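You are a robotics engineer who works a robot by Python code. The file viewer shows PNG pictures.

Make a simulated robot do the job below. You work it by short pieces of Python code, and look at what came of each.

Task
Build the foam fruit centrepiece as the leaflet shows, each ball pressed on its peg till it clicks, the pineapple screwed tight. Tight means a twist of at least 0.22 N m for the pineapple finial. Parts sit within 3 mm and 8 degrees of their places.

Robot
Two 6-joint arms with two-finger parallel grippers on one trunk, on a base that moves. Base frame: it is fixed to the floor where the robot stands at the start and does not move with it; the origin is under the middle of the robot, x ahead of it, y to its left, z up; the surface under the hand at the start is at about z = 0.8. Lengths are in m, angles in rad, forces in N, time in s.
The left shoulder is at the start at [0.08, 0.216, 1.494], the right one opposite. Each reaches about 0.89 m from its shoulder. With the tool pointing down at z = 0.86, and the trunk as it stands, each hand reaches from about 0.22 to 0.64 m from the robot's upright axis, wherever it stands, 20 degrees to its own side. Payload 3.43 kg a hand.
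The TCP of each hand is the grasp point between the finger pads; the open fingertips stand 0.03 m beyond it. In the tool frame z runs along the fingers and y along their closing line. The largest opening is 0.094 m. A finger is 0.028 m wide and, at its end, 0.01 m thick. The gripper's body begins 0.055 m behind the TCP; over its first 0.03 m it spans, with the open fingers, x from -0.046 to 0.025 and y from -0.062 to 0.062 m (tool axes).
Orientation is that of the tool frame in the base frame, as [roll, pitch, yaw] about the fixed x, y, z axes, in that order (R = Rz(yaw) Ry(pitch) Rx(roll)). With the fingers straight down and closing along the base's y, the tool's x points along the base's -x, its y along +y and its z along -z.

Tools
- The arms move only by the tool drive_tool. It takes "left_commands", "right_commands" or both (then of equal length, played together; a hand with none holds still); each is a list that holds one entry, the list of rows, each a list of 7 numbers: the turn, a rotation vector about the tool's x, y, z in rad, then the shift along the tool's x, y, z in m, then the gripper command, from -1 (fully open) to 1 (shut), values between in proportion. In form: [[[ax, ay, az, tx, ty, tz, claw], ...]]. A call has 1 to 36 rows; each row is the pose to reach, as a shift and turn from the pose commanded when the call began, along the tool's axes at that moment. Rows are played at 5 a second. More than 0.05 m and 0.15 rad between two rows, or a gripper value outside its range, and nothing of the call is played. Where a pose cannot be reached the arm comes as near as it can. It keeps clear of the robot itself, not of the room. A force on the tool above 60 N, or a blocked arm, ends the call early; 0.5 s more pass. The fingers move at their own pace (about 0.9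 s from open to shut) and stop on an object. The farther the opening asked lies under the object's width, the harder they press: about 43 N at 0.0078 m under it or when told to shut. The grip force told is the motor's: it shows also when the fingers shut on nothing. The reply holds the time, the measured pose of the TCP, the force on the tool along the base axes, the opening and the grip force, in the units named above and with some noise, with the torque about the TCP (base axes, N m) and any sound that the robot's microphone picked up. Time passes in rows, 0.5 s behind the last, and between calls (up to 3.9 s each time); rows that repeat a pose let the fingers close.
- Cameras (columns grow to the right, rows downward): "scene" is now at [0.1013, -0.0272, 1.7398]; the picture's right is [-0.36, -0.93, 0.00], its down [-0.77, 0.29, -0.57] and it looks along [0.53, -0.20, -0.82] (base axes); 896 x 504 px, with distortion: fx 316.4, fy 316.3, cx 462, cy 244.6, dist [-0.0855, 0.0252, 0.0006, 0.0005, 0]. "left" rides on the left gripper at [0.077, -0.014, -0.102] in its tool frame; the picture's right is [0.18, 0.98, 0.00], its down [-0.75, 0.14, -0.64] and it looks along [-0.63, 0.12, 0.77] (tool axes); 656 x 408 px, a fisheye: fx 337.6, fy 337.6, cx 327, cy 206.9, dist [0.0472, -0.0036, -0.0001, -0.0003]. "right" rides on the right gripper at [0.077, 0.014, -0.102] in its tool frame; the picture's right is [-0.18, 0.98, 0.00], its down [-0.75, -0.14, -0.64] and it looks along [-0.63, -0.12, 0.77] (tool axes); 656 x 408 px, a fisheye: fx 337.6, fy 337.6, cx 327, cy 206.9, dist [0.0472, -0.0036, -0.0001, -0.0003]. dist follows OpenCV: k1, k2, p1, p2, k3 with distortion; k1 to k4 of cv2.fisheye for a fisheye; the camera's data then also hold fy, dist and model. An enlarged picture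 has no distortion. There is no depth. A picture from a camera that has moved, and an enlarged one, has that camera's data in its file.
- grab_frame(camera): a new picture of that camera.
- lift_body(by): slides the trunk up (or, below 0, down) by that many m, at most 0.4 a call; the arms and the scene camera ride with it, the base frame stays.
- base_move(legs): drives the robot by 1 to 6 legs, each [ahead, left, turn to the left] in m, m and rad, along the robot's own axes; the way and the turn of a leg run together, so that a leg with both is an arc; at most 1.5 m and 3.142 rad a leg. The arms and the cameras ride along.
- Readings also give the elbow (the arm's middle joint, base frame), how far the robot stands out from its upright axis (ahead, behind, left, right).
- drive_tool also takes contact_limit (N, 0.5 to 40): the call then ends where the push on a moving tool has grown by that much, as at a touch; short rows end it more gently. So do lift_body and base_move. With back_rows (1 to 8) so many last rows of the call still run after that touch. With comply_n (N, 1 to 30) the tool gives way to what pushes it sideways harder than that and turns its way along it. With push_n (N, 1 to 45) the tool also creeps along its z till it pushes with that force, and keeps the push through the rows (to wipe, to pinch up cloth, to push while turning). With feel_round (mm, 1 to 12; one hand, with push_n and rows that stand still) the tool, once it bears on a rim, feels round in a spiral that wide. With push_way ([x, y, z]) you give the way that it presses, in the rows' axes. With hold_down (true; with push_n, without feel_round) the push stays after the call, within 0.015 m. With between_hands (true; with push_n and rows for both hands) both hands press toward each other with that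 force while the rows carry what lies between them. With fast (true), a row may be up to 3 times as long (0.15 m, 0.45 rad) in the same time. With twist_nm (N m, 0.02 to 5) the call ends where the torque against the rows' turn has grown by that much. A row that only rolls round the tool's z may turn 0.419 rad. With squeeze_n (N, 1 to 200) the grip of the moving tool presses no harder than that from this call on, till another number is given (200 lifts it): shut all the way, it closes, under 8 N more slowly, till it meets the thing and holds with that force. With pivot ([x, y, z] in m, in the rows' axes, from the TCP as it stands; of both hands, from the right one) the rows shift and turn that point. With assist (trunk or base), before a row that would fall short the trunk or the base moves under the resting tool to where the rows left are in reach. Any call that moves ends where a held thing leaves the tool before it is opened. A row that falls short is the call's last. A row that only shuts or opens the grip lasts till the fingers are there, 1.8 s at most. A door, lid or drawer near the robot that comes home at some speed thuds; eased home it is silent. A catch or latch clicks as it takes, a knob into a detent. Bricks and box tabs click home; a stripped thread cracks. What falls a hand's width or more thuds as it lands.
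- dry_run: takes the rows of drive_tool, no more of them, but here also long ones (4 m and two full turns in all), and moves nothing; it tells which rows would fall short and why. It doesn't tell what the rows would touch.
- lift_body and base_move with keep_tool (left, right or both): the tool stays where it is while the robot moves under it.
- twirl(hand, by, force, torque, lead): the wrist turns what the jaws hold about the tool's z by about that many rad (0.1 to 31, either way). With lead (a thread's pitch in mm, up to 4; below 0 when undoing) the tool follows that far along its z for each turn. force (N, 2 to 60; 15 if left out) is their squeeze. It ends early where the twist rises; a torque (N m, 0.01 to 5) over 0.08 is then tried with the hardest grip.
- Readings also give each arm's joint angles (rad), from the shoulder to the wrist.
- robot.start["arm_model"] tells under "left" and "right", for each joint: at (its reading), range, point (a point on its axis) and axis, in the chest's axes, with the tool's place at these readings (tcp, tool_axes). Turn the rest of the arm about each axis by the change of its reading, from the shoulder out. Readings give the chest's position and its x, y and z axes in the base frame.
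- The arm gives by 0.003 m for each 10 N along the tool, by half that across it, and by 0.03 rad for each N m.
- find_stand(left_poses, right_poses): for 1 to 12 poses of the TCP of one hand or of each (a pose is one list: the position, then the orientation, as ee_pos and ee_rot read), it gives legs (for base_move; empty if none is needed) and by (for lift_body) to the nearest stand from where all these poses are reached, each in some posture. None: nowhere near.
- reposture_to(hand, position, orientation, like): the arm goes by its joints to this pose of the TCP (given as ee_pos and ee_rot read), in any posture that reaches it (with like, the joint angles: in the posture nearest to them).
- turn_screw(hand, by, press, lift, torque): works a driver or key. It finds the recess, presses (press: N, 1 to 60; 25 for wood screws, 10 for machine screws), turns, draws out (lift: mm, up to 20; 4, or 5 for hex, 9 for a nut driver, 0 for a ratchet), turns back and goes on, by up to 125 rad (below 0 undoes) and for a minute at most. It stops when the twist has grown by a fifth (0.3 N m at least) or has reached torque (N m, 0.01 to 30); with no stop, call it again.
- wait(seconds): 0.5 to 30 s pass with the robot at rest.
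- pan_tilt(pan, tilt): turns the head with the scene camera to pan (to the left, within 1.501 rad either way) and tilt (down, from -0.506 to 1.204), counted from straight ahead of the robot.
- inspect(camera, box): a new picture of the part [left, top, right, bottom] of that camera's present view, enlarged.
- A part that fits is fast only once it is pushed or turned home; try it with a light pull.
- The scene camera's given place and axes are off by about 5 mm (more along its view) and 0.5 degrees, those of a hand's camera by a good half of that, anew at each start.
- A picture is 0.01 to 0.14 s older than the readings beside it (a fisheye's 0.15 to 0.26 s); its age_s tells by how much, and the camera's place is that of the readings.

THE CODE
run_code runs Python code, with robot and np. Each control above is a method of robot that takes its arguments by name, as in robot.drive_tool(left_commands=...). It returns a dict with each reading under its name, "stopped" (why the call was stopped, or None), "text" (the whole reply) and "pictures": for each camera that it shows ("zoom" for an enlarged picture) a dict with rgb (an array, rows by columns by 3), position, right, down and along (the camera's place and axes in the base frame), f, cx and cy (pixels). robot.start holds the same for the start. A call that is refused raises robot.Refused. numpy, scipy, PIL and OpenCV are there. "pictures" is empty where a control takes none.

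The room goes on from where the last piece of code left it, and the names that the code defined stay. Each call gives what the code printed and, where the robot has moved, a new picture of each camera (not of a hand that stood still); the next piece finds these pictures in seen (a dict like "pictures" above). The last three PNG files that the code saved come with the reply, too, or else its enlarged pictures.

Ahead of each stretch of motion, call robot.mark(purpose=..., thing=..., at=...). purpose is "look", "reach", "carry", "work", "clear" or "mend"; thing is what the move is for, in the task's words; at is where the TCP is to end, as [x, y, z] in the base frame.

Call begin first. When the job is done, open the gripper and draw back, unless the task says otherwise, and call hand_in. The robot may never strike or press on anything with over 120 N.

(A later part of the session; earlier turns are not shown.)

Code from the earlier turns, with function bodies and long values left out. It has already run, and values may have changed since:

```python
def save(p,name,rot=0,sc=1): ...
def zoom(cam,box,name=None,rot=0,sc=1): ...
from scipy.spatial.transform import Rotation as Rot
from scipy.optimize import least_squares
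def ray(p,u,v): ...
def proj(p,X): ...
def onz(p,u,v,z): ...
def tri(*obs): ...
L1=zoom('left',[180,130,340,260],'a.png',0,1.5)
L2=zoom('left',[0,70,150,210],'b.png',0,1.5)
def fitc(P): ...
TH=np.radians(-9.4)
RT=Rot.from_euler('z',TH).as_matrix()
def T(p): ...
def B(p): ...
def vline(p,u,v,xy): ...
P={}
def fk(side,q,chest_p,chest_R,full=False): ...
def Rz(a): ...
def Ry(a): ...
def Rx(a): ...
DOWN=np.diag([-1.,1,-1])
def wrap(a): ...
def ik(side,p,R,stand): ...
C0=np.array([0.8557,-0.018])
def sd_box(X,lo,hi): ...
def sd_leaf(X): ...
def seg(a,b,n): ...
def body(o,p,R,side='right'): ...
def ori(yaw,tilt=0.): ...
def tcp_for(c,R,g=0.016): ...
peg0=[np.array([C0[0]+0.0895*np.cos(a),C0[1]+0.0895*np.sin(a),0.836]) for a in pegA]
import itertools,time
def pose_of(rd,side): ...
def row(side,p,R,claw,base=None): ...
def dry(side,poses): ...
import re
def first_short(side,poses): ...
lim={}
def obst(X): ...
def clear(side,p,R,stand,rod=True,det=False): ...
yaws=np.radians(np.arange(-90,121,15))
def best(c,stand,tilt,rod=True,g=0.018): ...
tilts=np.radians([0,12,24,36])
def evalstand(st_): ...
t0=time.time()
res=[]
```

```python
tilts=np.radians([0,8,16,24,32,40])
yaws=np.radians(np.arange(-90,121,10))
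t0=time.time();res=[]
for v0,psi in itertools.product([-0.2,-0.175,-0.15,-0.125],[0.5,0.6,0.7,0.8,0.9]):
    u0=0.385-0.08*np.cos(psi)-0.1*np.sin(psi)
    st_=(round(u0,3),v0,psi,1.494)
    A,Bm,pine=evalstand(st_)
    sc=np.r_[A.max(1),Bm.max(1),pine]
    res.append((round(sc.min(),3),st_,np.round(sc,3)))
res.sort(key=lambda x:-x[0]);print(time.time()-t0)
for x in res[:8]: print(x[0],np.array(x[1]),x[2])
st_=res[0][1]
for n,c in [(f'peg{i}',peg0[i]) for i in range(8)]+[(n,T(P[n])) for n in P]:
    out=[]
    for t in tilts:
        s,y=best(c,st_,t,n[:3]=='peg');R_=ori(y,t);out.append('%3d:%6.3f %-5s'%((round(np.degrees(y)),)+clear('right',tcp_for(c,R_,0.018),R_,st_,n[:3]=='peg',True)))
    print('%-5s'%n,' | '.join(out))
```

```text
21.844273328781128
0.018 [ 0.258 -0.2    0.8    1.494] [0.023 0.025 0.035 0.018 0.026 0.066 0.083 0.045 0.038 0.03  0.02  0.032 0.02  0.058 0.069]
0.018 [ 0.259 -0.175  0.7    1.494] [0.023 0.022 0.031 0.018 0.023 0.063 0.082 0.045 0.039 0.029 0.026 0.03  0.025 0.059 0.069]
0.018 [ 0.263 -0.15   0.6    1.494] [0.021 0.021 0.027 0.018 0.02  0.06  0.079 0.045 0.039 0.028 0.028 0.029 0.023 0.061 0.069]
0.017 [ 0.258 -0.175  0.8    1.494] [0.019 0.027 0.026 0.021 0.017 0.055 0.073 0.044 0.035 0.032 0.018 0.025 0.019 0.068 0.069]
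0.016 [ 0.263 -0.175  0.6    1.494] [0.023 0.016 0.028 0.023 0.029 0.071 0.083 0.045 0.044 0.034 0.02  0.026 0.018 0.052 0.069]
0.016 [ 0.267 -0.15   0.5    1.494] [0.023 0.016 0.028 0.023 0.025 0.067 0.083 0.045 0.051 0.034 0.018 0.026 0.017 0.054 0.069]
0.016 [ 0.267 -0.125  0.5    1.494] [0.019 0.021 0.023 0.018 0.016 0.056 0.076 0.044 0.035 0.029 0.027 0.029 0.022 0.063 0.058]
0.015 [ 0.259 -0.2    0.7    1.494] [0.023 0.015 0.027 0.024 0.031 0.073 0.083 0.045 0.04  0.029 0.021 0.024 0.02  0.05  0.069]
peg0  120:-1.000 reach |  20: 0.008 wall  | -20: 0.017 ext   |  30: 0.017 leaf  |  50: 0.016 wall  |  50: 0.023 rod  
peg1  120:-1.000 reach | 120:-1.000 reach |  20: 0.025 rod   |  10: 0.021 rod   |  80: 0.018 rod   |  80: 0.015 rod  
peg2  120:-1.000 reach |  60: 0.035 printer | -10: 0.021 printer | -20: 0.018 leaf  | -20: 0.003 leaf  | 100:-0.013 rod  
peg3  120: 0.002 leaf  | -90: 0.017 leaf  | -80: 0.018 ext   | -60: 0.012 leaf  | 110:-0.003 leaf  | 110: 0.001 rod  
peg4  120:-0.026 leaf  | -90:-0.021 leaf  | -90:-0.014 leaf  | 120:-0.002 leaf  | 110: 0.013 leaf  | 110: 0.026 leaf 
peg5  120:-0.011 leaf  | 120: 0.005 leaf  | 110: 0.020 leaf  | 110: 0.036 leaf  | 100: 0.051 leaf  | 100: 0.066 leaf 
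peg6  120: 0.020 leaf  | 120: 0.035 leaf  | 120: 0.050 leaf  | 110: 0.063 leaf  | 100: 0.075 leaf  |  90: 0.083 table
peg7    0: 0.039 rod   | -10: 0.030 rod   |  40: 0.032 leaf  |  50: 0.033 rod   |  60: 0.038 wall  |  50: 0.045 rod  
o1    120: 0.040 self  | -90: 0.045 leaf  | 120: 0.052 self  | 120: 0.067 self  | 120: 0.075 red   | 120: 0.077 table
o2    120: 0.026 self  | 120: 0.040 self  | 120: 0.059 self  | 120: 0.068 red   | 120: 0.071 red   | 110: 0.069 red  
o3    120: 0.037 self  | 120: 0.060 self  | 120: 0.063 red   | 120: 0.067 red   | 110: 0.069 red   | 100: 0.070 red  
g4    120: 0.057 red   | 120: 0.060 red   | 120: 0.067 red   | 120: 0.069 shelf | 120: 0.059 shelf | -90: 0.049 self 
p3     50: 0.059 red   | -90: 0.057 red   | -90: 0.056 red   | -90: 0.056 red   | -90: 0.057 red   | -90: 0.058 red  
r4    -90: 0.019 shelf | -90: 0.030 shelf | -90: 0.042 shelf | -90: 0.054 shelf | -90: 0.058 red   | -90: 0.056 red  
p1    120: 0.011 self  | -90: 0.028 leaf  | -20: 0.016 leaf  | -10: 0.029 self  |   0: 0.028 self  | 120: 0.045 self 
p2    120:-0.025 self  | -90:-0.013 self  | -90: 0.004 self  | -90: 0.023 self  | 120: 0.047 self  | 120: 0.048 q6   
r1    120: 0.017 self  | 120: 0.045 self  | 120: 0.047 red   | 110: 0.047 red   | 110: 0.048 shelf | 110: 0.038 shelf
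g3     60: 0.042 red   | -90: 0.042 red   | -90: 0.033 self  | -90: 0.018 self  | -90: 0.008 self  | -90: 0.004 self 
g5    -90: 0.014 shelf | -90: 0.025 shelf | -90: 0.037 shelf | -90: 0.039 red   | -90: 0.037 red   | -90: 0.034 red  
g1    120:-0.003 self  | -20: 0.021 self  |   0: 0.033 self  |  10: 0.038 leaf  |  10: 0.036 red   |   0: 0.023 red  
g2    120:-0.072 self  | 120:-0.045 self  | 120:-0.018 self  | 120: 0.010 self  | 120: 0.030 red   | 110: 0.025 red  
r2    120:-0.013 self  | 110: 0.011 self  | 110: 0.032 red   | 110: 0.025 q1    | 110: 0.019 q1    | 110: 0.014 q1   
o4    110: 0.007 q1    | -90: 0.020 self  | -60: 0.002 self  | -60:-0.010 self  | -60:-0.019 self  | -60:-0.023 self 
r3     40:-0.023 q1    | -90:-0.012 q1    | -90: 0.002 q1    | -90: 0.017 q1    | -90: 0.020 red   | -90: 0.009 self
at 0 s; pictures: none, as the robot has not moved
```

```python
RAD={'o':0.025,'r':0.026,'g':0.021,'p':0.018}
def fingers(w):
    return np.array([[x,s*(w/2+t),z] for x in(-0.014,0,0.014) for s in(-1,1) for z,th in((0.03,0.01),(0.018,0.01),(0.005,0.015),(-0.01,0.015),(-0.03,0.016),(-0.05,0.016)) for t in(0,th)])
def fclear(p,R,w,sph,rod=False):
    X=fingers(w)@R.T+p;d=1.
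    if len(sph):
        sph=np.array(sph);d=(np.linalg.norm(X[:,None]-sph[None,:,:3],axis=2)-sph[None,:,3]).min()
    if rod: d=min(d,sd_box(X,[C0[0]-.004,C0[1]-.004,0.8],[C0[0]+.004,C0[1]+.004,0.95]).min())
    return d
TILT=np.radians([-32,-24,-16,-8,0,8,16,24,32,40]);YAW=np.radians(np.arange(-135,181,15))
def table_for(c,st_,rod,rb,sph):
    M=np.zeros((len(TILT),len(YAW)))
    for i,t in enumerate(TILT):
        for j,y in enumerate(YAW):
            R_=ori(y,t);p_=tcp_for(c,R_,0.019);s=clear('right',p_,R_,st_,rod)
            if s>0: s=min(s,fclear(p_,R_,2*rb+0.01,sph,rod)*2+0.012)
            M[i,j]=s
    return M
def evalfull(st_):
    PG=[table_for(peg0[i],st_,True,0.026,[np.r_[peg0[(i+k_)%8],0.026] for k_ in(-1,1)] if i%2 else []) for i in range(8)]
    PK={n:table_for(T(P[n]),st_,False,RAD[n[0]],[np.r_[T(P[m]),RAD[m[0]]] for m in P if m!=n and not(n[0]!='o' and m[0]=='o')]) for n in P if n[0] in 'or' or n in('g1','g2','p2')}
    out=[]
    for col,pg in(('o',[0,2,4,6]),('r',[1,3,5,7])):
        bb=None
        for perm in itertools.permutations(range(1,5)):
            sc=[np.minimum(PG[g_].max(1),PK[col+str(b_)].max(1)).max() for g_,b_ in zip(pg,perm)]
            key=sorted(sc)
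            if bb is None or key>bb[0]: bb=(key,perm,np.round(sc,3))
        out.append(bb)
    return out,PG,PK
t0=time.time()
for v0,psi in [(-0.2,0.8),(-0.175,0.7),(-0.15,0.6),(-0.175,0.6),(-0.15,0.5),(-0.125,0.5),(-0.125,0.4),(-0.1,0.4),(-0.15,0.7)]:
    u0=0.385-0.08*np.cos(psi)-0.1*np.sin(psi);st_=(round(u0,3),v0,psi,1.494)
    out,PG,PK=evalfull(st_);print(np.array(st_),[(o_[1],o_[2]) for o_ in out],{n:round(PK[n].max(),3) for n in('g1','g2','p2')})
print(time.time()-t0)
```

```text
[ 0.258 -0.2    0.8    1.494] [((1, 2, 4, 3), array([0.024, 0.036, 0.027, 0.065])), ((3, 1, 2, 4), array([0.016, 0.03 , 0.04 , 0.036]))] {'g1': np.float64(0.04), 'g2': np.float64(0.031), 'p2': np.float64(0.055)}
[ 0.259 -0.175  0.7    1.494] [((1, 2, 4, 3), array([0.019, 0.031, 0.024, 0.067])), ((3, 1, 2, 4), array([0.016, 0.032, 0.04 , 0.036]))] {'g1': np.float64(0.04), 'g2': np.float64(0.033), 'p2': np.float64(0.06)}
[ 0.263 -0.15   0.6    1.494] [((1, 2, 4, 3), array([0.019, 0.028, 0.021, 0.069])), ((3, 1, 2, 4), array([0.016, 0.032, 0.04 , 0.033]))] {'g1': np.float64(0.04), 'g2': np.float64(0.038), 'p2': np.float64(0.061)}
[ 0.263 -0.175  0.6    1.494] [((1, 4, 2, 3), array([0.02 , 0.027, 0.029, 0.066])), ((3, 4, 1, 2), array([0.016, 0.014, 0.04 , 0.038]))] {'g1': np.float64(0.047), 'g2': np.float64(0.04), 'p2': np.float64(0.061)}
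[ 0.267 -0.15   0.5    1.494] [((1, 2, 4, 3), array([0.02 , 0.028, 0.025, 0.07 ])), ((3, 4, 1, 2), array([0.011, 0.014, 0.04 , 0.038]))] {'g1': np.float64(0.052), 'g2': np.float64(0.046), 'p2': np.float64(0.063)}
[ 0.267 -0.125  0.5    1.494] [((1, 2, 4, 3), array([0.019, 0.024, 0.017, 0.068])), ((3, 4, 1, 2), array([0.016, 0.029, 0.04 , 0.033]))] {'g1': np.float64(0.046), 'g2': np.float64(0.04), 'p2': np.float64(0.064)}
[ 0.272 -0.125  0.4    1.494] [((1, 2, 4, 3), array([0.02 , 0.027, 0.022, 0.071])), ((3, 4, 1, 2), array([0.01 , 0.015, 0.04 , 0.035]))] {'g1': np.float64(0.053), 'g2': np.float64(0.054), 'p2': np.float64(0.066)}
[ 0.272 -0.1    0.4    1.494] [((1, 2, 4, 3), array([0.019, 0.024, 0.013, 0.066])), ((3, 4, 1, 2), array([0.016, 0.025, 0.038, 0.033]))] {'g1': np.float64(0.052), 'g2': np.float64(0.047), 'p2': np.float64(0.065)}
[ 0.259 -0.15   0.7    1.494] [((1, 2, 4, 3), array([0.024, 0.037, 0.02 , 0.062])), ((3, 1, 4, 2), array([0.016, 0.016, 0.033, 0.03 ]))] {'g1': np.float64(0.038), 'g2': np.float64(0.036), 'p2': np.float64(0.062)}
21.78602147102356
at 0 s; pictures: none, as the robot has not moved
```

```python
STAND=(0.259,-0.18,0.72,1.494)
ST0=(0,0,-TH,1.494)
def stand_path(a,b,n=12):
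    th=b[2]-a[2];d=Rz(a[2])[:2,:2].T@(np.array(b[:2])-a[:2])
    V=lambda t:np.array([[np.sin(t),-(1-np.cos(t))],[1-np.cos(t),np.sin(t)]])/th
    al=np.linalg.solve(V(th),d)
    return al,th,[tuple(np.r_[np.array(a[:2])+Rz(a[2])[:2,:2]@V(th*s)@al,a[2]+th*s,a[3]]) for s in np.linspace(0,1,n)]
def to_chest(p,R,st_): return Rz(st_[2]).T@(np.array(p)-[st_[0],st_[1],0]),Rz(st_[2]).T@R
def from_chest(p,R,st_): return Rz(st_[2])@np.array(p)+[st_[0],st_[1],0],Rz(st_[2])@R
al,th,sp=stand_path(ST0,STAND);print(al,th)
cands=[('left',[0.71,0.28,1.18],ori(np.radians(-75),np.radians(35))),('left',[0.70,0.29,1.17],ori(np.radians(-70),np.radians(35)))]
for p_,y,t in [([0.80,-0.36,1.07],0,20),([0.80,-0.36,1.08],-10,25),([0.82,-0.33,1.09],-10,25),([0.80,-0.30,1.07],-20,20),([0.78,-0.40,1.08],-20,25)]:
    cands.append(('right',p_,ori(np.radians(y),np.radians(t))))
for side,p_,R_ in cands:
    pc,Rc=to_chest(p_,R_,STAND)
    print(side,pc,ik(side,p_,R_,STAND)['q'],[clear(side,*from_chest(pc,Rc,s),s,True,True) for s in sp[::2]+[sp[-1]]])
    print(dry(side,[(pc,Rc)])['text'])
```

```text
[ 0.1591 -0.277 ] 0.555939050312533
left [0.6424 0.0484 1.18  ] [-0.1     0.8819  0.      0.9791  0.6361 -2.012  -1.6939] [(-0.004, 'q6'), (-0.004, 'q6'), (-0.004, 'q6'), (-0.004, 'q6'), (-0.004, 'q6'), (-0.004, 'q6'), (-0.004, 'q6')]
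every row is in reach
left [0.6415 0.0626 1.17  ] [-0.0718  0.8301  0.      1.0481  0.6443 -1.9921 -1.6328] [(0.002, 'q6'), (0.002, 'q6'), (0.002, 'q6'), (0.002, 'q6'), (0.002, 'q6'), (0.002, 'q6'), (0.002, 'q6')]
every row is in reach
right [ 0.288  -0.4921  1.07  ] [ 0.9764 -0.1383  0.      2.2514  0.0887 -1.7738 -0.2236] [(0.037, 'self'), (0.037, 'self'), (0.037, 'self'), (0.037, 'self'), (0.037, 'self'), (0.037, 'self'), (0.037, 'self')]
every row is in reach
right [ 0.288  -0.4921  1.08  ] [ 0.9352 -0.186   0.      2.3064  0.0173 -1.6843 -0.0349] [(0.023, 'self'), (0.023, 'self'), (0.023, 'self'), (0.023, 'self'), (0.023, 'self'), (0.023, 'self'), (0.023, 'self')]
every row is in reach
right [ 0.3229 -0.4827  1.09  ] [ 0.8126 -0.1293  0.      2.2884 -0.035  -1.724   0.0689] [(0.044, 'self'), (0.044, 'self'), (0.044, 'self'), (0.044, 'self'), (0.044, 'self'), (0.044, 'self'), (0.044, 'self')]
every row is in reach
right [ 0.3276 -0.4469  1.07  ] [ 0.6705 -0.151   0.      2.2634 -0.1363 -1.7868  0.3474] [(0.043, 'self'), (0.043, 'self'), (0.043, 'self'), (0.043, 'self'), (0.043, 'self'), (0.043, 'self'), (0.043, 'self')]
every row is in reach
right [ 0.2466 -0.5089  1.08  ] [ 1.048  -0.2112  0.      2.3285 -0.0089 -1.6811  0.0181] [(0.011, 'self'), (0.011, 'self'), (0.011, 'self'), (0.011, 'self'), (0.011, 'self'), (0.011, 'self'), (0.011, 'self')]
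every row is in reach
at 0 s; pictures: scene
```

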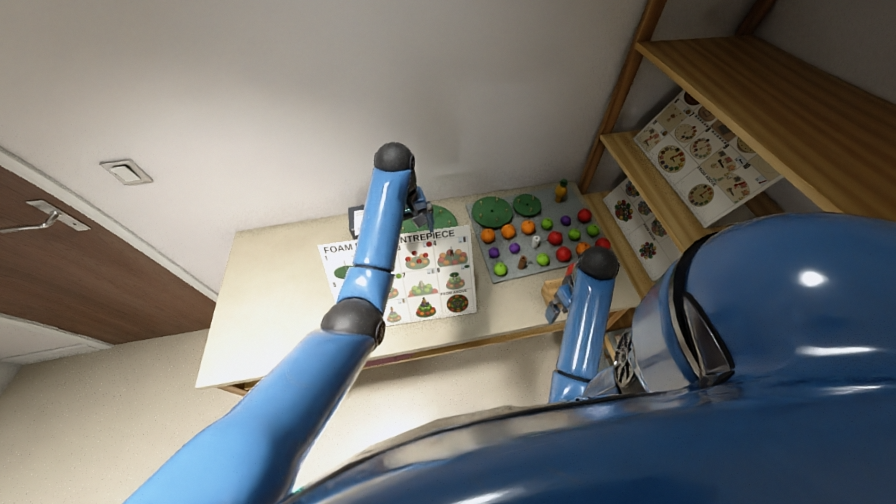

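```python
from scipy.spatial.transform import Slerp
from scipy.interpolate import CubicSpline, PchipInterpolator
LOG=[]
CMD={'left':(np.array([0.5960,-0.0697,1.1426]),DOWN.copy()),'right':(np.array([0.3032,-0.3859,1.0206]),DOWN.copy())}
CLAW={'left':-1.,'right':-1.}
def claw_for(w): return float(np.clip(1-2*w/0.094,-1,1))
def dense(wps,blend=0.03):
    # polyline through the poses with rounded corners; returns dense positions, rotations, waypoint parameter
    ps=np.array([w[0] for w in wps],float);rs=Rot.from_matrix(np.array([w[1] for w in wps]))
    L=np.array([max(np.linalg.norm(ps[i+1]-ps[i]),(rs[i].inv()*rs[i+1]).magnitude()/3.0,1e-5) for i in range(len(ps)-1)])
    s=np.r_[0,np.cumsum(L)];n=600;ss=np.linspace(0,s[-1],n)
    par=np.interp(ss,s,np.arange(len(ps)))
    Pd=np.stack([np.interp(ss,s,ps[:,j]) for j in range(3)],1);Q=Slerp(s,rs)(np.clip(ss,0,s[-1])).as_quat()
    for i in range(1,n):
        if Q[i]@Q[i-1]<0: Q[i]*=-1
    h=int(min(blend/s[-1]*n,n//4))
    if h>0 and len(ps)>2:
        def sm(A):
            o=A.copy()
            for i in range(n):
                m=min(h,i,n-1-i);o[i]=A[i-m:i+m+1].mean(0)
            return o
        Pd=sm(Pd);Q=sm(Q)
    return Pd,Rot.from_quat(Q),par
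def sample(wps,blend=0.03,vmax=0.042,wmax=0.135,n=None,ease=2.5):
    Pd,Rd,par=dense(wps,blend)
    ds=np.maximum(np.linalg.norm(np.diff(Pd,axis=0),axis=1)/vmax,(Rd[:-1].inv()*Rd[1:]).magnitude()/wmax)
    c=np.r_[0,np.cumsum(ds)];tot=c[-1]
    if n is None:
        n=max(2,int(np.ceil(tot+min(ease,tot*1.2+0.6))))
    e=min(ease,n/2.);tt=np.linspace(0,n,20*n+1);v=np.minimum(1,np.minimum(tt,n-tt)/e);x=np.r_[0,np.cumsum((v[1:]+v[:-1])/2)];x=x/x[-1]*tot
    idx=np.interp(x[20::20],c,np.arange(len(c)))
    sl=Slerp(np.arange(len(c)),Rd)
    return [(np.array([np.interp(i,np.arange(len(c)),Pd[:,j]) for j in range(3)]),sl(i).as_matrix()) for i in idx]
def brief(rd,side='right'):
    p_,R_=pose_of(rd,side)
    print('t',rd['clock'],'stop',rd['stopped'],'| tcp(T)',T(p_),'F(T)',T(rd[side+'_force']).round(1),'Tq',rd[side+'_torque'],'open',rd[side+'_opening'],'grip',rd[side+'_grip_force'],'H',rd['chest position'][2])
    for l in rd['text'].split('\n'):
        if not re.match(r'(clock|left_|right_|trunk|robot x|stands|chest|head)',l): print('   >',l)
def tb(p,R): return B(p),RT@R
def bt(p,R): return T(p),RT.T@R
pl,Rl=to_chest([0.70,0.29,1.16],ori(np.radians(-65),np.radians(35)),STAND)
pr,Rr=to_chest([0.82,-0.33,1.09],ori(np.radians(-10),np.radians(25)),STAND)
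Ls=sample([CMD['left'],(pl,Rl)]);Rs=sample([CMD['right'],(pr,Rr)],n=len(Ls))
print(len(Ls),[clear('left',*bt(*x),ST0,True,True) for x in Ls[::2]])
print(min(sd_leaf((fingers(0.094)@x[1].T+x[0])@RT).min() for x in Ls))
lc=[[row('left',*x,-1) for x in Ls]];rc=[[row('right',*x,-1) for x in Rs]]
d=robot.dry_run(left_commands=lc,right_commands=rc);print(d['text'])
if 'every row is in reach' in d['text']:
    robot.mark(purpose='clear',thing='hands above the leaflet and the drivers, before driving up',at=[float(x) for x in pr])
    rd=robot.drive_tool(left_commands=lc,right_commands=rc);LOG.append(rd)
    CMD['left']=(pl,Rl);CMD['right']=(pr,Rr);print(rd['text']);print(pl,pr)
```

```text
17 [(0.015, 'q6'), (0.02, 'q6'), (0.027, 'q6'), (0.033, 'q6'), (0.036, 'q6'), (0.034, 'q6'), (0.028, 'q6'), (0.019, 'q6'), (0.015, 'q6')]
0.04470617485093833
every row is in reach
clock: 3.9
left_ee_pos: [0.6417, 0.0615, 1.1601]
left_ee_rot: [3.138, 0.609, 1.283]
left_force: [-0.6, 0.4, -0.6]
left_torque: [0.02, 0.04, -0.02]
left_opening: 0.094
left_grip_force: 0.0
left_joint angles: [-0.07, 0.787, 0.0, 1.1, 0.648, -1.953, -1.56]
left_elbow: [0.3618, 0.1964, 1.2645]
right_ee_pos: [0.3227, -0.4844, 1.0892]
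right_ee_rot: [-3.139, 0.441, 2.249]
right_force: [0.6, 0.5, 0.7]
right_torque: [0.01, 0.02, 0.01]
right_opening: 0.094
right_grip_force: 0.0
right_joint angles: [0.813, -0.129, 0.0, 2.288, -0.037, -1.721, 0.065]
right_elbow: [0.071, -0.2082, 1.1302]
left joints allow a turn about the tool's z of: [1.396, -4.538]
right joints allow a turn about the tool's z of: [2.793, -2.967]
trunk travel left (down, up): [-0.826, 0.014]
robot x, y, heading: [0.002, -0.0018, -0.002]
stands out: [0.727, 0.333, 0.304, 0.539]
chest position: [-0.0008, -0.001, 1.4941]
chest axes: [[1.0, 0.0, -0.0002], [0.0, 1.0, 0.0], [0.0002, 0.0, 1.0]]
head pan, tilt: [-0.363, 0.963]
[0.6415 0.0626 1.16  ] [ 0.3229 -0.4827  1.09  ]
at 4 s; pictures: scene, right, left
```

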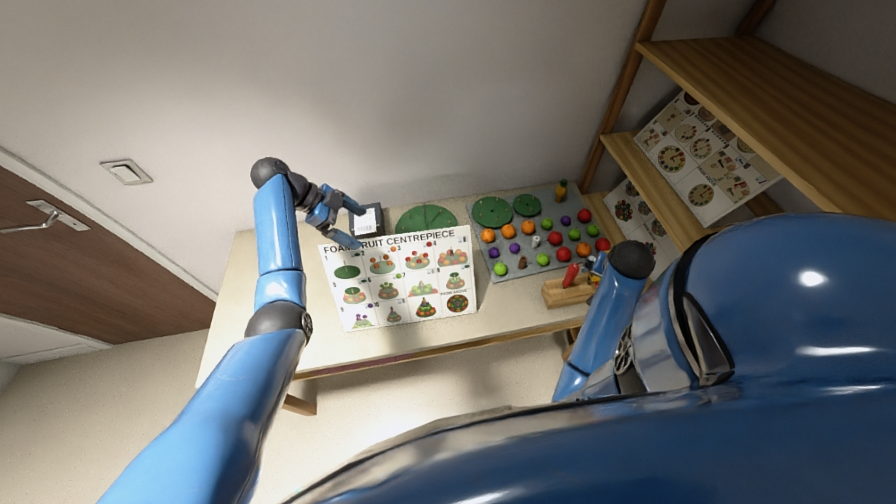

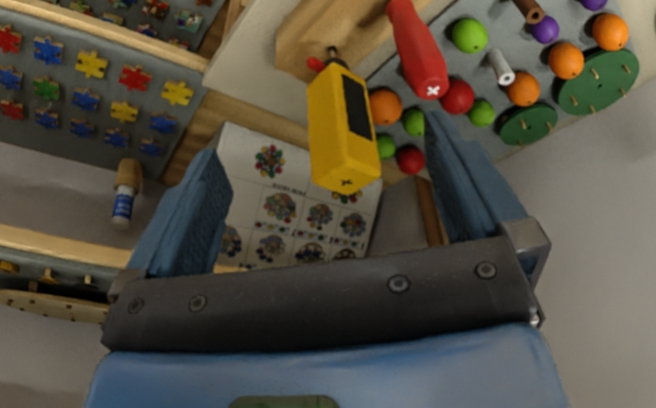

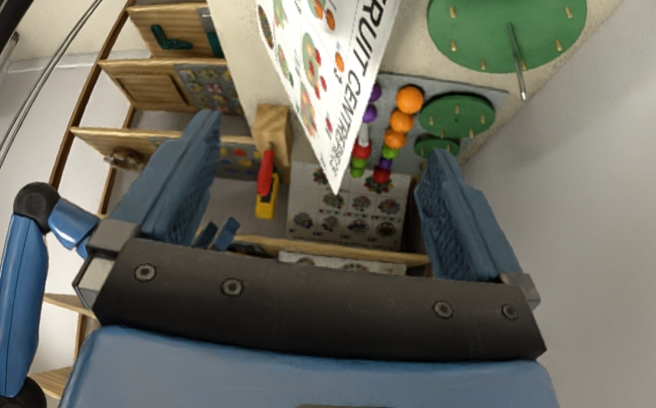

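```python
S1=dict(seen)
V={}
V['R1a']=zoom('right',[280,0,480,200],'a.png',0,1.5)
V['L1a']=zoom('left',[190,80,370,260],'b.png',0,1.5)
V['L1b']=zoom('left',[410,0,590,170],'c.png',0,1.5)
V['R1b']=zoom('right',[480,0,656,160])
V['S1tray']=zoom('scene',[465,175,620,285])
V['S1plate']=zoom('scene',[390,195,465,240])
V['S1leaf']=zoom('scene',[310,220,490,335])
V['S1tool']=zoom('scene',[535,245,625,315])
```

```text
at 4 s; pictures: a.png, b.png, c.png
```

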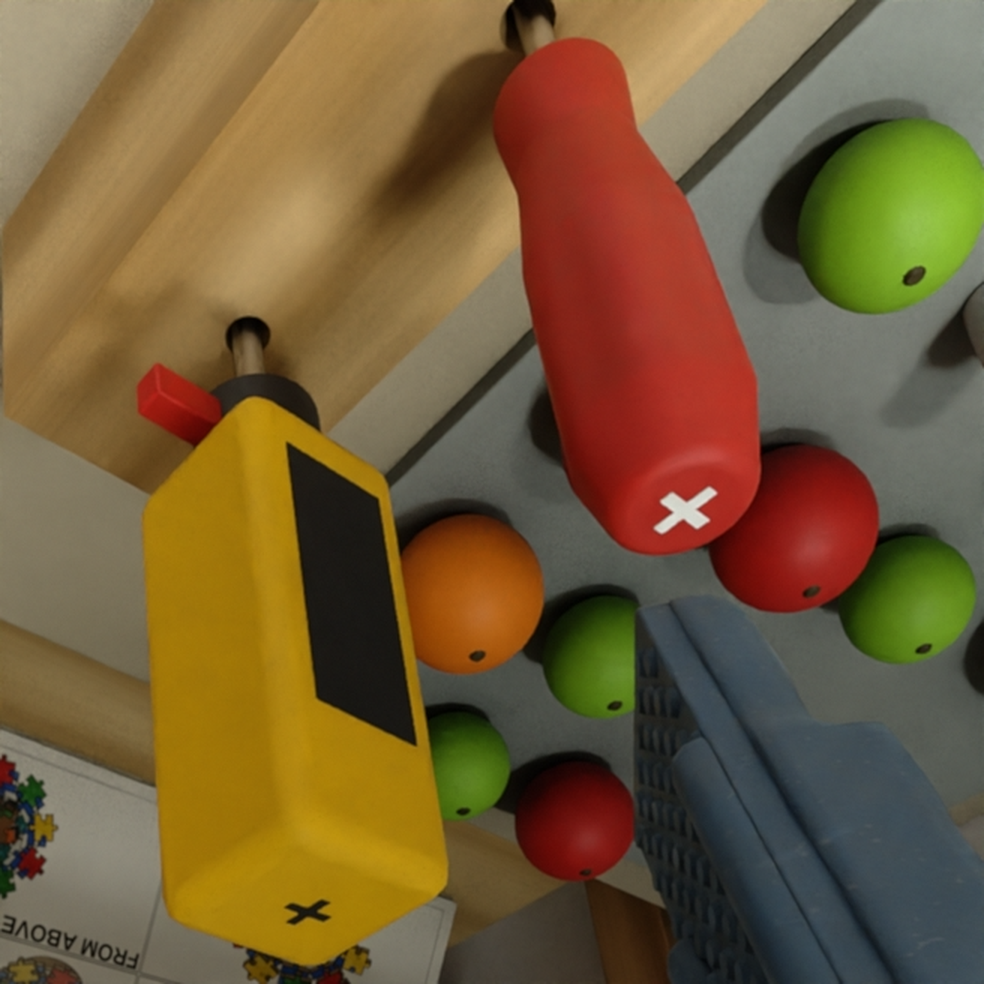

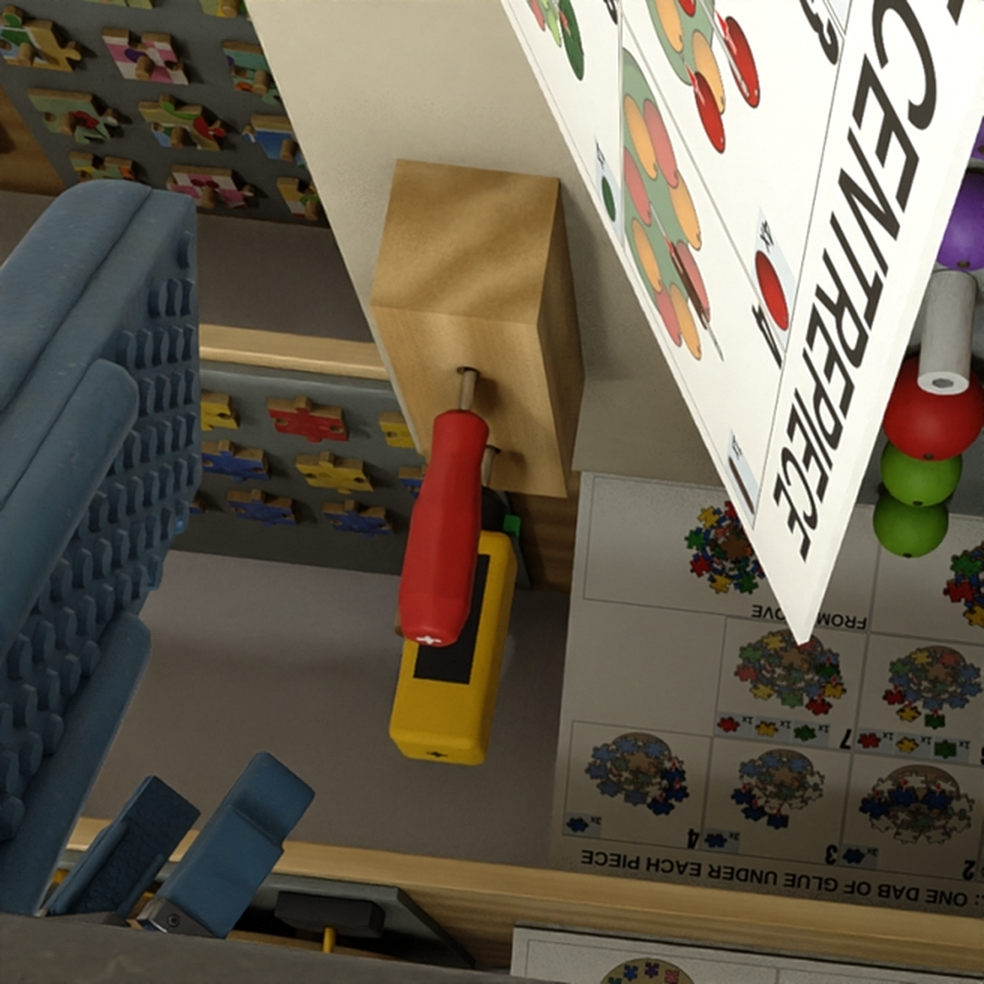

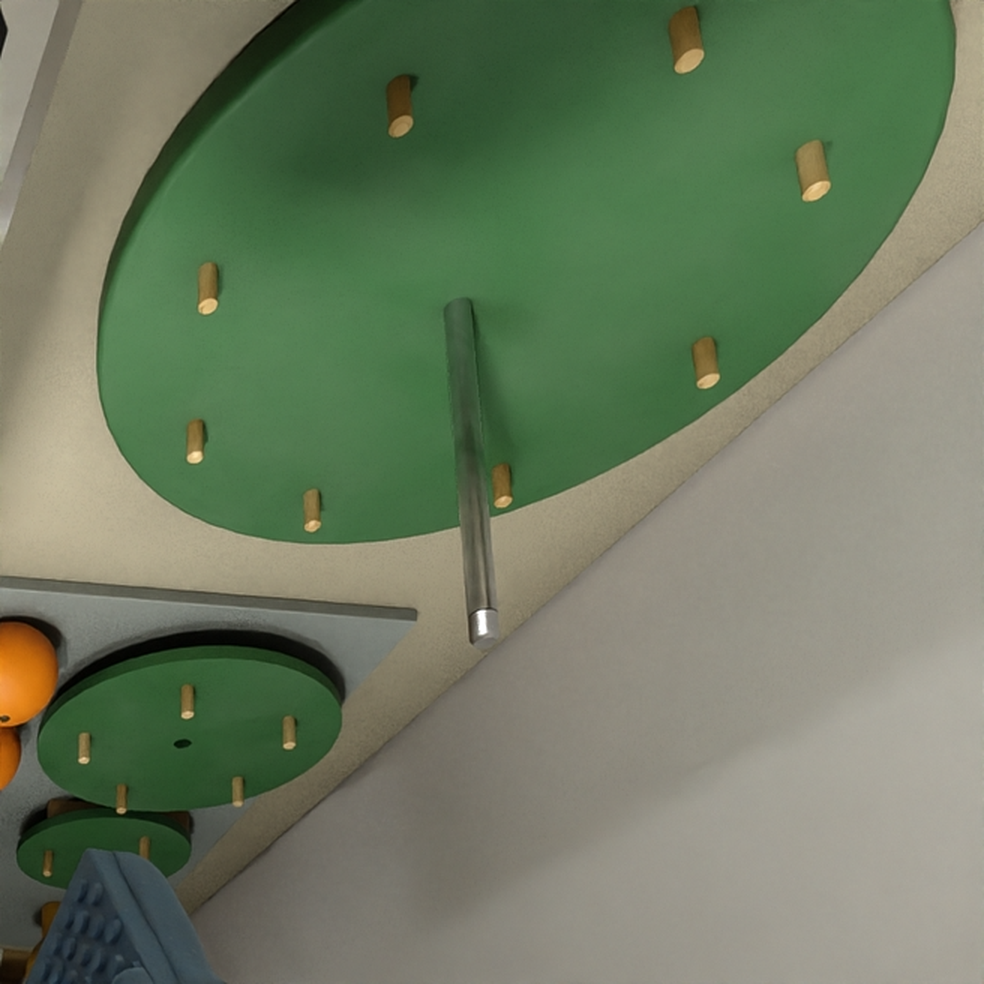

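```python
save(V['S1leaf'],'a.png',0,1.7);save(V['S1tray'],'b.png',0,1.5);save(V['S1tool'],'c.png',0,1)
```

```text
at 4 s; pictures: a.png, b.png, c.png
```

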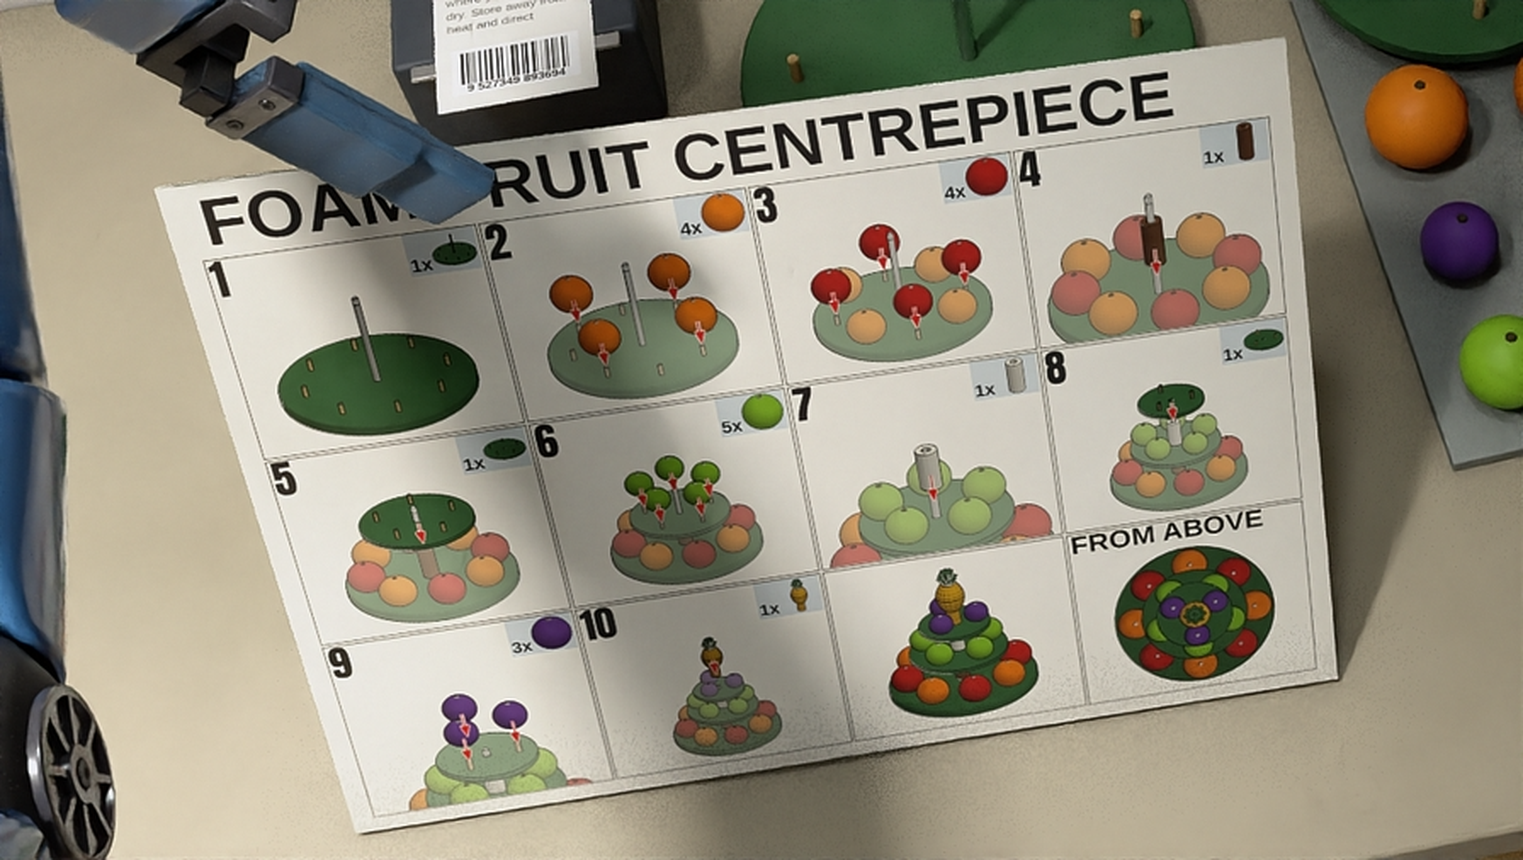

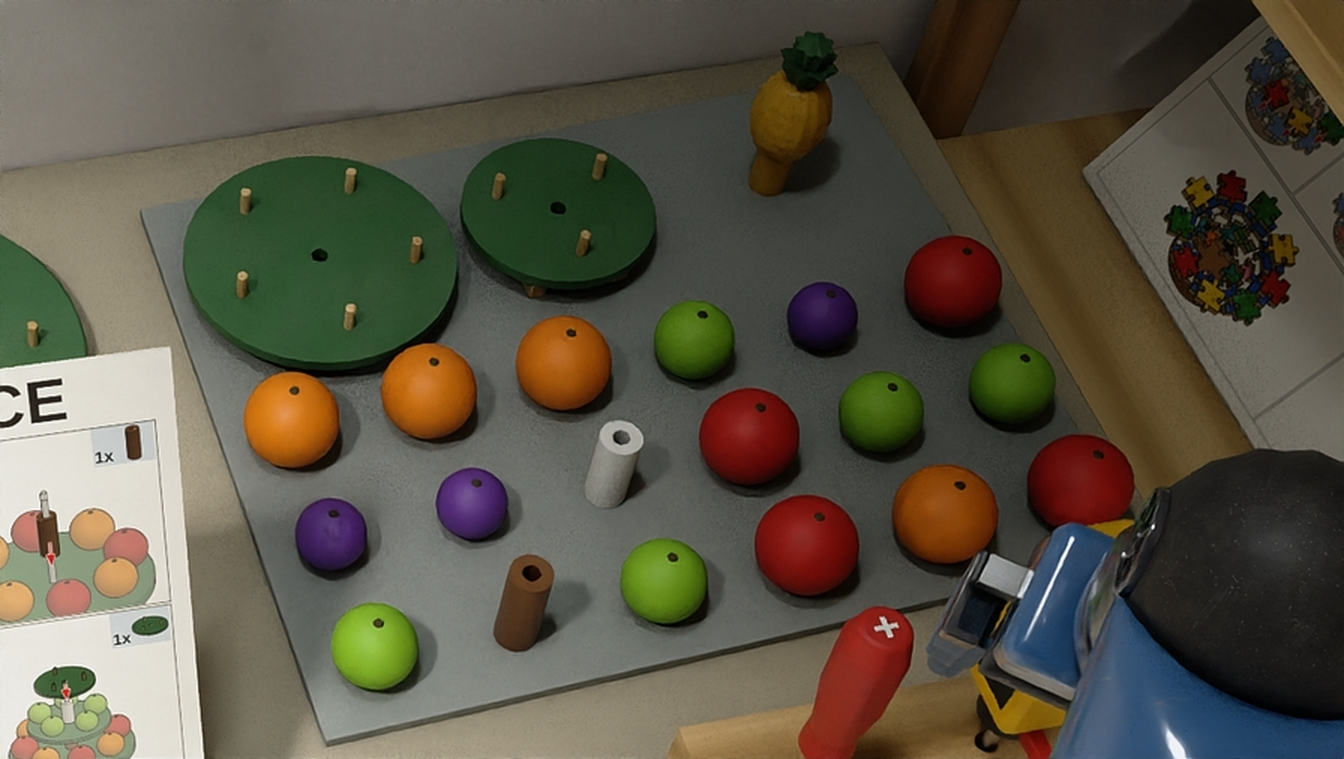

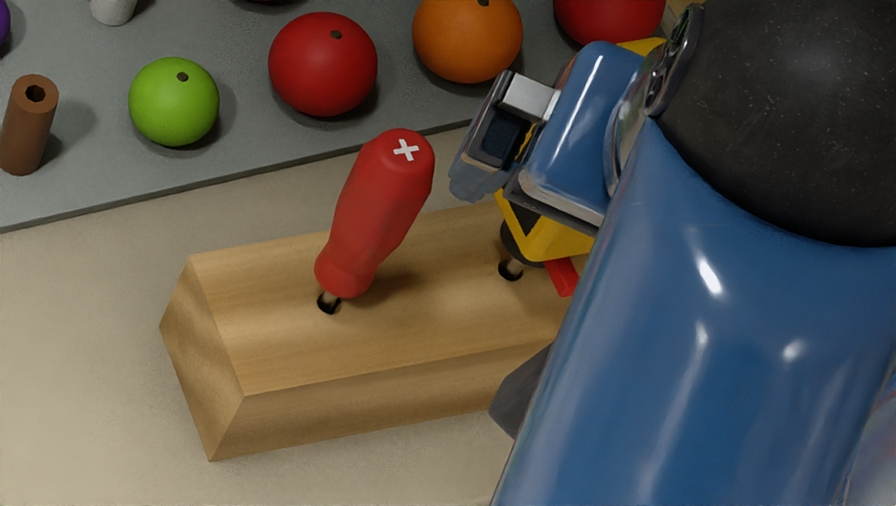

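```python
OBS=[]
def pix(u,s): return (u+0.5)/s-0.5
def add(cam,p,s,d,w=1.):
    for n,(u,v) in d.items():
        o,dr=ray(p,pix(u,s),pix(v,s));Rc=np.stack([p['right'],p['down'],p['along']],1)
        U,_,Vt=np.linalg.svd(Rc);Rc_=U@Vt
        c=np.linalg.solve(Rc,dr);c/=np.linalg.norm(c)
        OBS.append(dict(cam=cam,n=n,o=o,R=Rc_,c=c,sig=max(0.8/p['f'],0.0004)/w))
add('right',V['R1a'],1.5,{'redtop':(686,510),'yeltop':(308,912),'dg2':(914,275),'do4':(478,656),'dr1':(812,592),'dg4':(923,649),'dg3':(615,705),'dg5':(463,811),'dr4':(586,873)})
add('left',V['L1a'],1.5,{'redtop':(429,639),'yeltop':(436,754),'leafTR':(799,644),'white':(943,383),'blkFL':(372,304),'blkBL':(538,322)})
add('scene',V['S1tool'],1,{'redtop':(406,150),'blkFL':(244,397),'blkBL':(192,256)})
add('scene',V['S1tray'],1.5,{'dg2':(672,558),'do4':(960,485),'dr1':(761,407),'dg4':(702,314),'dg3':(891,386),'dg5':(1025,358),'dr4':(967,251),'leafTR':(171,348),'white':(621,437),'brown':(531,572),
  'do1':(294,391),'do2':(434,362),'do3':(571,333),'dp1':(334,514),'dp2':(476,483),'dp3':(831,293),'dg1':(378,623),'dr2':(819,517),'dr3':(1098,454),
  'mh':(319,255),'th':(558,208),'m0':(350,308),'m1':(417,241),'m2':(351,173),'m3':(246,193),'m4':(243,276),'t0':(584,235),'t1':(600,158),'t2':(499,177),'b6':(33,326)})
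add('left',V['L1b'],1.5,{'b0':(707,381),'b1':(816,190),'b2':(688,60),'b3':(400,127),'b4':(208,306),'b5':(195,457),'b6':(312,526),'b7':(503,501),'rodtop':(485,641),'rodbase':(458,308),
   'mh':(182,743),'m0':(83,761),'m1':(121,809),'m2':(238,802),'m3':(289,745),'m4':(187,714),'t0':(48,874)})
add('left',L1,1.5,{'b2':(733,541),'b1':(580,669),'rodtop':(307,766),'rodbase':(425,408)})
add('left',L2,1.5,{'mh':(712,607),'th':(303,510),'do2':(502,346),'do3':(225,271),'dp2':(461,96),'m3':(794,728),'m2':(628,693),'m1':(532,555),'m0':(657,505),'m4':(821,625),'t2':(379,590),'t1':(191,546),'t0':(221,438),'leafTR':(568,370)})
add('scene',V['S1leaf'],1.7,{'b2':(793,59),'b6':(1136,14)})
CAL={c:np.zeros(6) for c in('scene','left','right')};PT={}
def oray(ob,cal=None):
    x=(cal or CAL)[ob['cam']];return ob['o']+ob['R']@x[:3],ob['R']@Rot.from_rotvec(x[3:]).apply(ob['c'])
def bundle(verbose=True,extra=None):
    names=sorted({o['n'] for o in OBS});ok=[]
    for n in names:
        A=np.zeros((3,3));b=np.zeros(3)
        for ob in OBS:
            if ob['n']==n: o,d=oray(ob);M=np.eye(3)-np.outer(d,d);A+=M;b+=M@o
        if np.linalg.eigvalsh(A)[0]>0.003: PT[n]=np.linalg.solve(A,b);ok.append(n)
    ix={n:i for i,n in enumerate(ok)};ob=[o for o in OBS if o['n'] in ix];cams=list(CAL)
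    ci=np.array([cams.index(o['cam']) for o in ob]);pi=np.array([ix[o['n']] for o in ob]);O=np.array([o['o'] for o in ob]);Rr=np.array([o['R'] for o in ob]);Cc=np.array([o['c'] for o in ob]);sg=np.array([o['sig'] for o in ob])
    pri=np.array([[0.005,0.005,0.008,0.009,0.009,0.009],[0.003,0.003,0.004,0.005,0.005,0.005],[0.003,0.003,0.004,0.005,0.005,0.005]])
    def res(x,raw=False):
        cal=x[:18].reshape(3,6);X=x[18:].reshape(-1,3)
        v=np.einsum('nji,nj->ni',Rr,X[pi]-O)-cal[ci,:3];dist=np.linalg.norm(v,axis=1)
        e=np.cross(v/dist[:,None],Rot.from_rotvec(cal[ci,3:]).apply(Cc))
        if raw: return np.linalg.norm(e,axis=1)*dist
        ex=extra({n:X[i] for n,i in ix.items()}) if extra else []
        return np.r_[(e/np.hypot(sg,0.00015/dist)[:,None]).ravel(),(cal/pri).ravel(),ex]
    x0=np.r_[np.concatenate([CAL[c] for c in cams]),np.concatenate([PT[n] for n in ok])]
    s=least_squares(res,x0,loss='soft_l1',f_scale=2.,x_scale=0.001,max_nfev=60)
    for i,c in enumerate(cams): CAL[c]=s.x[6*i:6*i+6]
    for n,i in ix.items(): PT[n]=s.x[18+3*i:21+3*i]
    e=res(s.x,True);sd=np.sqrt(np.diag(np.linalg.inv(s.jac.T@s.jac)))
    global SD;SD={n:sd[18+3*i:21+3*i] for n,i in ix.items()}
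    if verbose:
        for i,c in enumerate(cams): print(c,CAL[c]*1000,'sd',(sd[6*i:6*i+6]*1000).round(1))
        print('rms mm',np.sqrt((e**2).mean())*1000,'worst',[(ob[i]['cam'],ob[i]['n'],round(e[i]*1000,1)) for i in np.argsort(-e)[:5]])
bundle()
for n in sorted(PT): print(n,T(PT[n]),(SD[n]*1000).round(1))
```

```text
scene [  3.0383   4.7548 -13.8077  11.644   -9.2936   1.9822] sd [2.8 2.4 5.3 1.8 2.5 2.5]
left [ 0.012  -1.9328 -2.279  -1.7076  2.1323 -2.7144] sd [0.9 2.  1.8 1.2 2.8 1.8]
right [ 1.9738 -0.5776 -5.0166 -0.7529  0.5081 -0.2047] sd [2.8 2.  2.8 3.6 4.  4.4]
rms mm 0.2594454536393639 worst [('left', 'm3', np.float64(0.7)), ('left', 'm3', np.float64(0.7)), ('left', 't0', np.float64(0.6)), ('scene', 'dp2', np.float64(0.6)), ('left', 'blkBL', np.float64(0.6))]
b1 [0.9142 0.0434 0.8336] [1.9 1.2 2.7]
b2 [0.8531 0.0711 0.8333] [1.6 1.  2.7]
b6 [ 0.8459 -0.1043  0.8349] [1.6 1.6 2.9]
blkBL [ 0.5155 -0.3555  0.8697] [1.6 2.5 2.8]
blkFL [ 0.446  -0.3534  0.8707] [1.8 2.5 2.8]
dg2 [ 0.6186 -0.3921  0.8505] [2.3 3.5 4.4]
dg3 [ 0.7003 -0.5444  0.8492] [3.2 5.1 5.2]
dg4 [ 0.7673 -0.4628  0.8499] [3.3 4.5 5.1]
dg5 [ 0.7029 -0.6214  0.8504] [3.4 6.1 5.6]
do2 [ 0.7573 -0.3069  0.8603] [1.8 2.7 3.4]
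do3 [ 0.7621 -0.3848  0.8593] [1.9 3.1 3.3]
do4 [ 0.6262 -0.5467  0.8595] [2.9 5.  5.1]
dp2 [ 0.6859 -0.3105  0.8466] [1.5 2.5 3.3]
dr1 [ 0.6938 -0.4658  0.8594] [2.8 4.3 4.7]
dr4 [ 0.7739 -0.617   0.8592] [3.8 6.2 5.5]
leafTR [ 0.6319 -0.1346  1.0657] [0.9 1.4 2.2]
m0 [ 0.8098 -0.2755  0.8506] [1.6 2.4 2.9]
m1 [ 0.8502 -0.3251  0.8496] [1.8 2.8 3. ]
m2 [ 0.9094 -0.3025  0.8492] [2.1 2.7 3. ]
m3 [ 0.906  -0.2393  0.8493] [2.  2.4 3. ]
m4 [ 0.8456 -0.2235  0.8491] [1.7 2.2 2.9]
mh [ 0.8643 -0.2732  0.8341] [1.8 2.5 3. ]
redtop [ 0.4823 -0.4041  0.9975] [1.8 2.7 2.4]
rodbase [ 0.8503 -0.0175  0.8175] [1.5 1.2 2.8]
rodtop [ 0.8504 -0.0177  0.9509] [1.5 1.1 2.4]
t0 [ 0.8353 -0.4178  0.8507] [1.9 3.3 3.1]
t1 [ 0.891  -0.4465  0.8497] [2.7 3.8 3.7]
t2 [ 0.8879 -0.3847  0.8501] [2.7 3.5 3.7]
th [ 0.8731 -0.4181  0.8326] [2.6 3.7 3.8]
white [ 0.689  -0.3875  0.8603] [1.4 2.9 2.9]
yeltop [ 0.477  -0.4894  1.0277] [2.1 3.2 2.4]
at 4 s; pictures: none, as the robot has not moved
```

```python
pf=B([0.82,-0.33,1.09])
robot.mark(purpose='reach',thing='stand at the table, within reach of the parts and the base plate',at=[float(x) for x in pf])
rd=robot.base_move(legs=[[float(al[0]),float(al[1]),float(th)]]);LOG.append(rd);print(rd['text'])
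def stand_of(rd):
    c=T(rd['chest position']);ax=np.array(rd['chest axes']);return (c[0],c[1],np.arctan2(ax[0][1],ax[0][0])-TH,c[2])
print(stand_of(rd),STAND)
```

```text
clock: 6.2
left_ee_pos: [0.7314, 0.1782, 1.1604]
left_ee_rot: [3.14, 0.611, 1.855]
left_force: [-0.1, -0.2, 0.3]
left_torque: [-0.03, 0.03, 0.01]
left_opening: 0.094
left_grip_force: 0.0
left_joint angles: [-0.07, 0.789, 0.0, 1.098, 0.646, -1.951, -1.56]
left_elbow: [0.4252, 0.1408, 1.2674]
right_ee_pos: [0.7554, -0.4516, 1.0899]
right_ee_rot: [-3.138, 0.442, 2.82]
right_force: [-0.2, 0.1, -0.2]
right_torque: [0.0, 0.01, 0.02]
right_opening: 0.094
right_grip_force: 0.0
right_joint angles: [0.813, -0.129, 0.0, 2.288, -0.037, -1.721, 0.065]
right_elbow: [0.401, -0.3551, 1.1319]
trunk travel left (down, up): [-0.826, 0.014]
robot x, y, heading: [0.2297, -0.2225, 0.572]
stands out: [0.725, 0.408, 0.342, 0.537]
chest position: [0.2214, -0.2196, 1.4937]
chest axes: [[0.8421, 0.5393, 0.0012], [-0.5393, 0.8421, -0.0014], [-0.0018, 0.0006, 1.0]]
head pan, tilt: [-0.363, 0.963]
(np.float64(0.25429345788804325), np.float64(-0.18049087864859528), np.float64(0.7336739928745692), np.float64(1.4937)) (0.259, -0.18, 0.72, 1.494)
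at 6 s; pictures: scene, right, left
```

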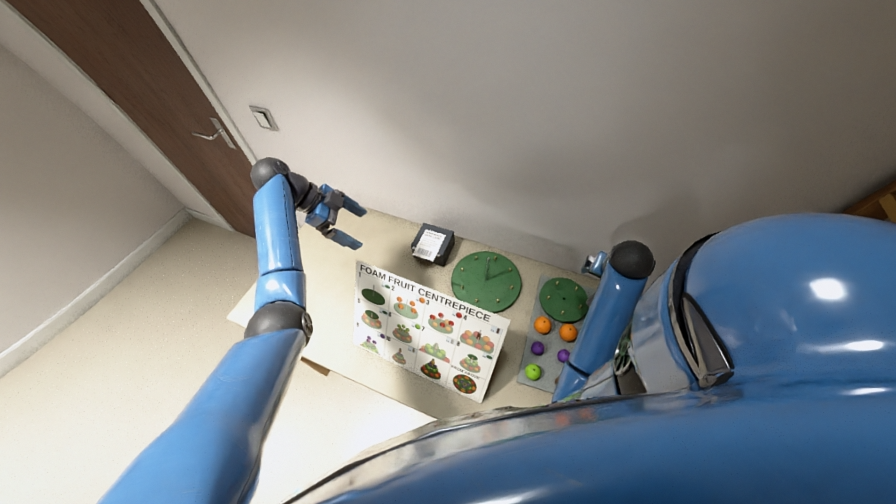

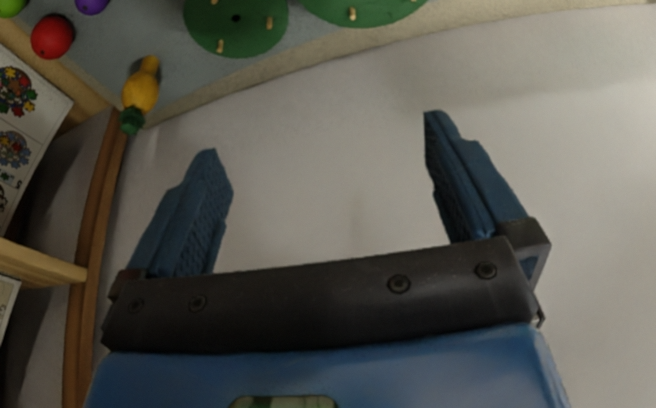

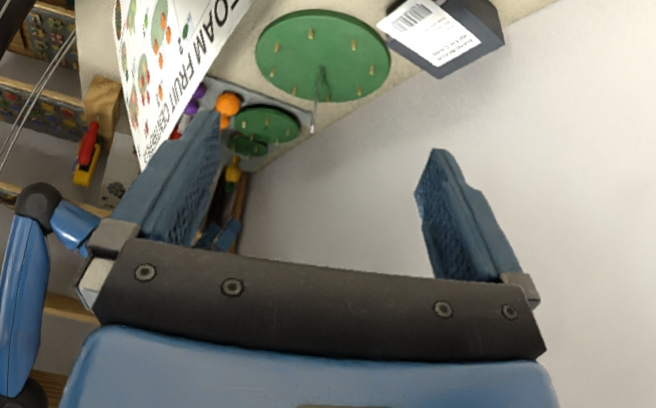

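```python
S2=dict(seen)
V['L2plate']=zoom('left',[250,0,395,145],'a.png',0,1.5)
V['S2plate']=zoom('scene',[445,245,595,345],'b.png',0,1.5)
V['R2']=zoom('right',[0,0,400,100],'c.png',0,1.5)
```

```text
at 6 s; pictures: a.png, b.png, c.png
```

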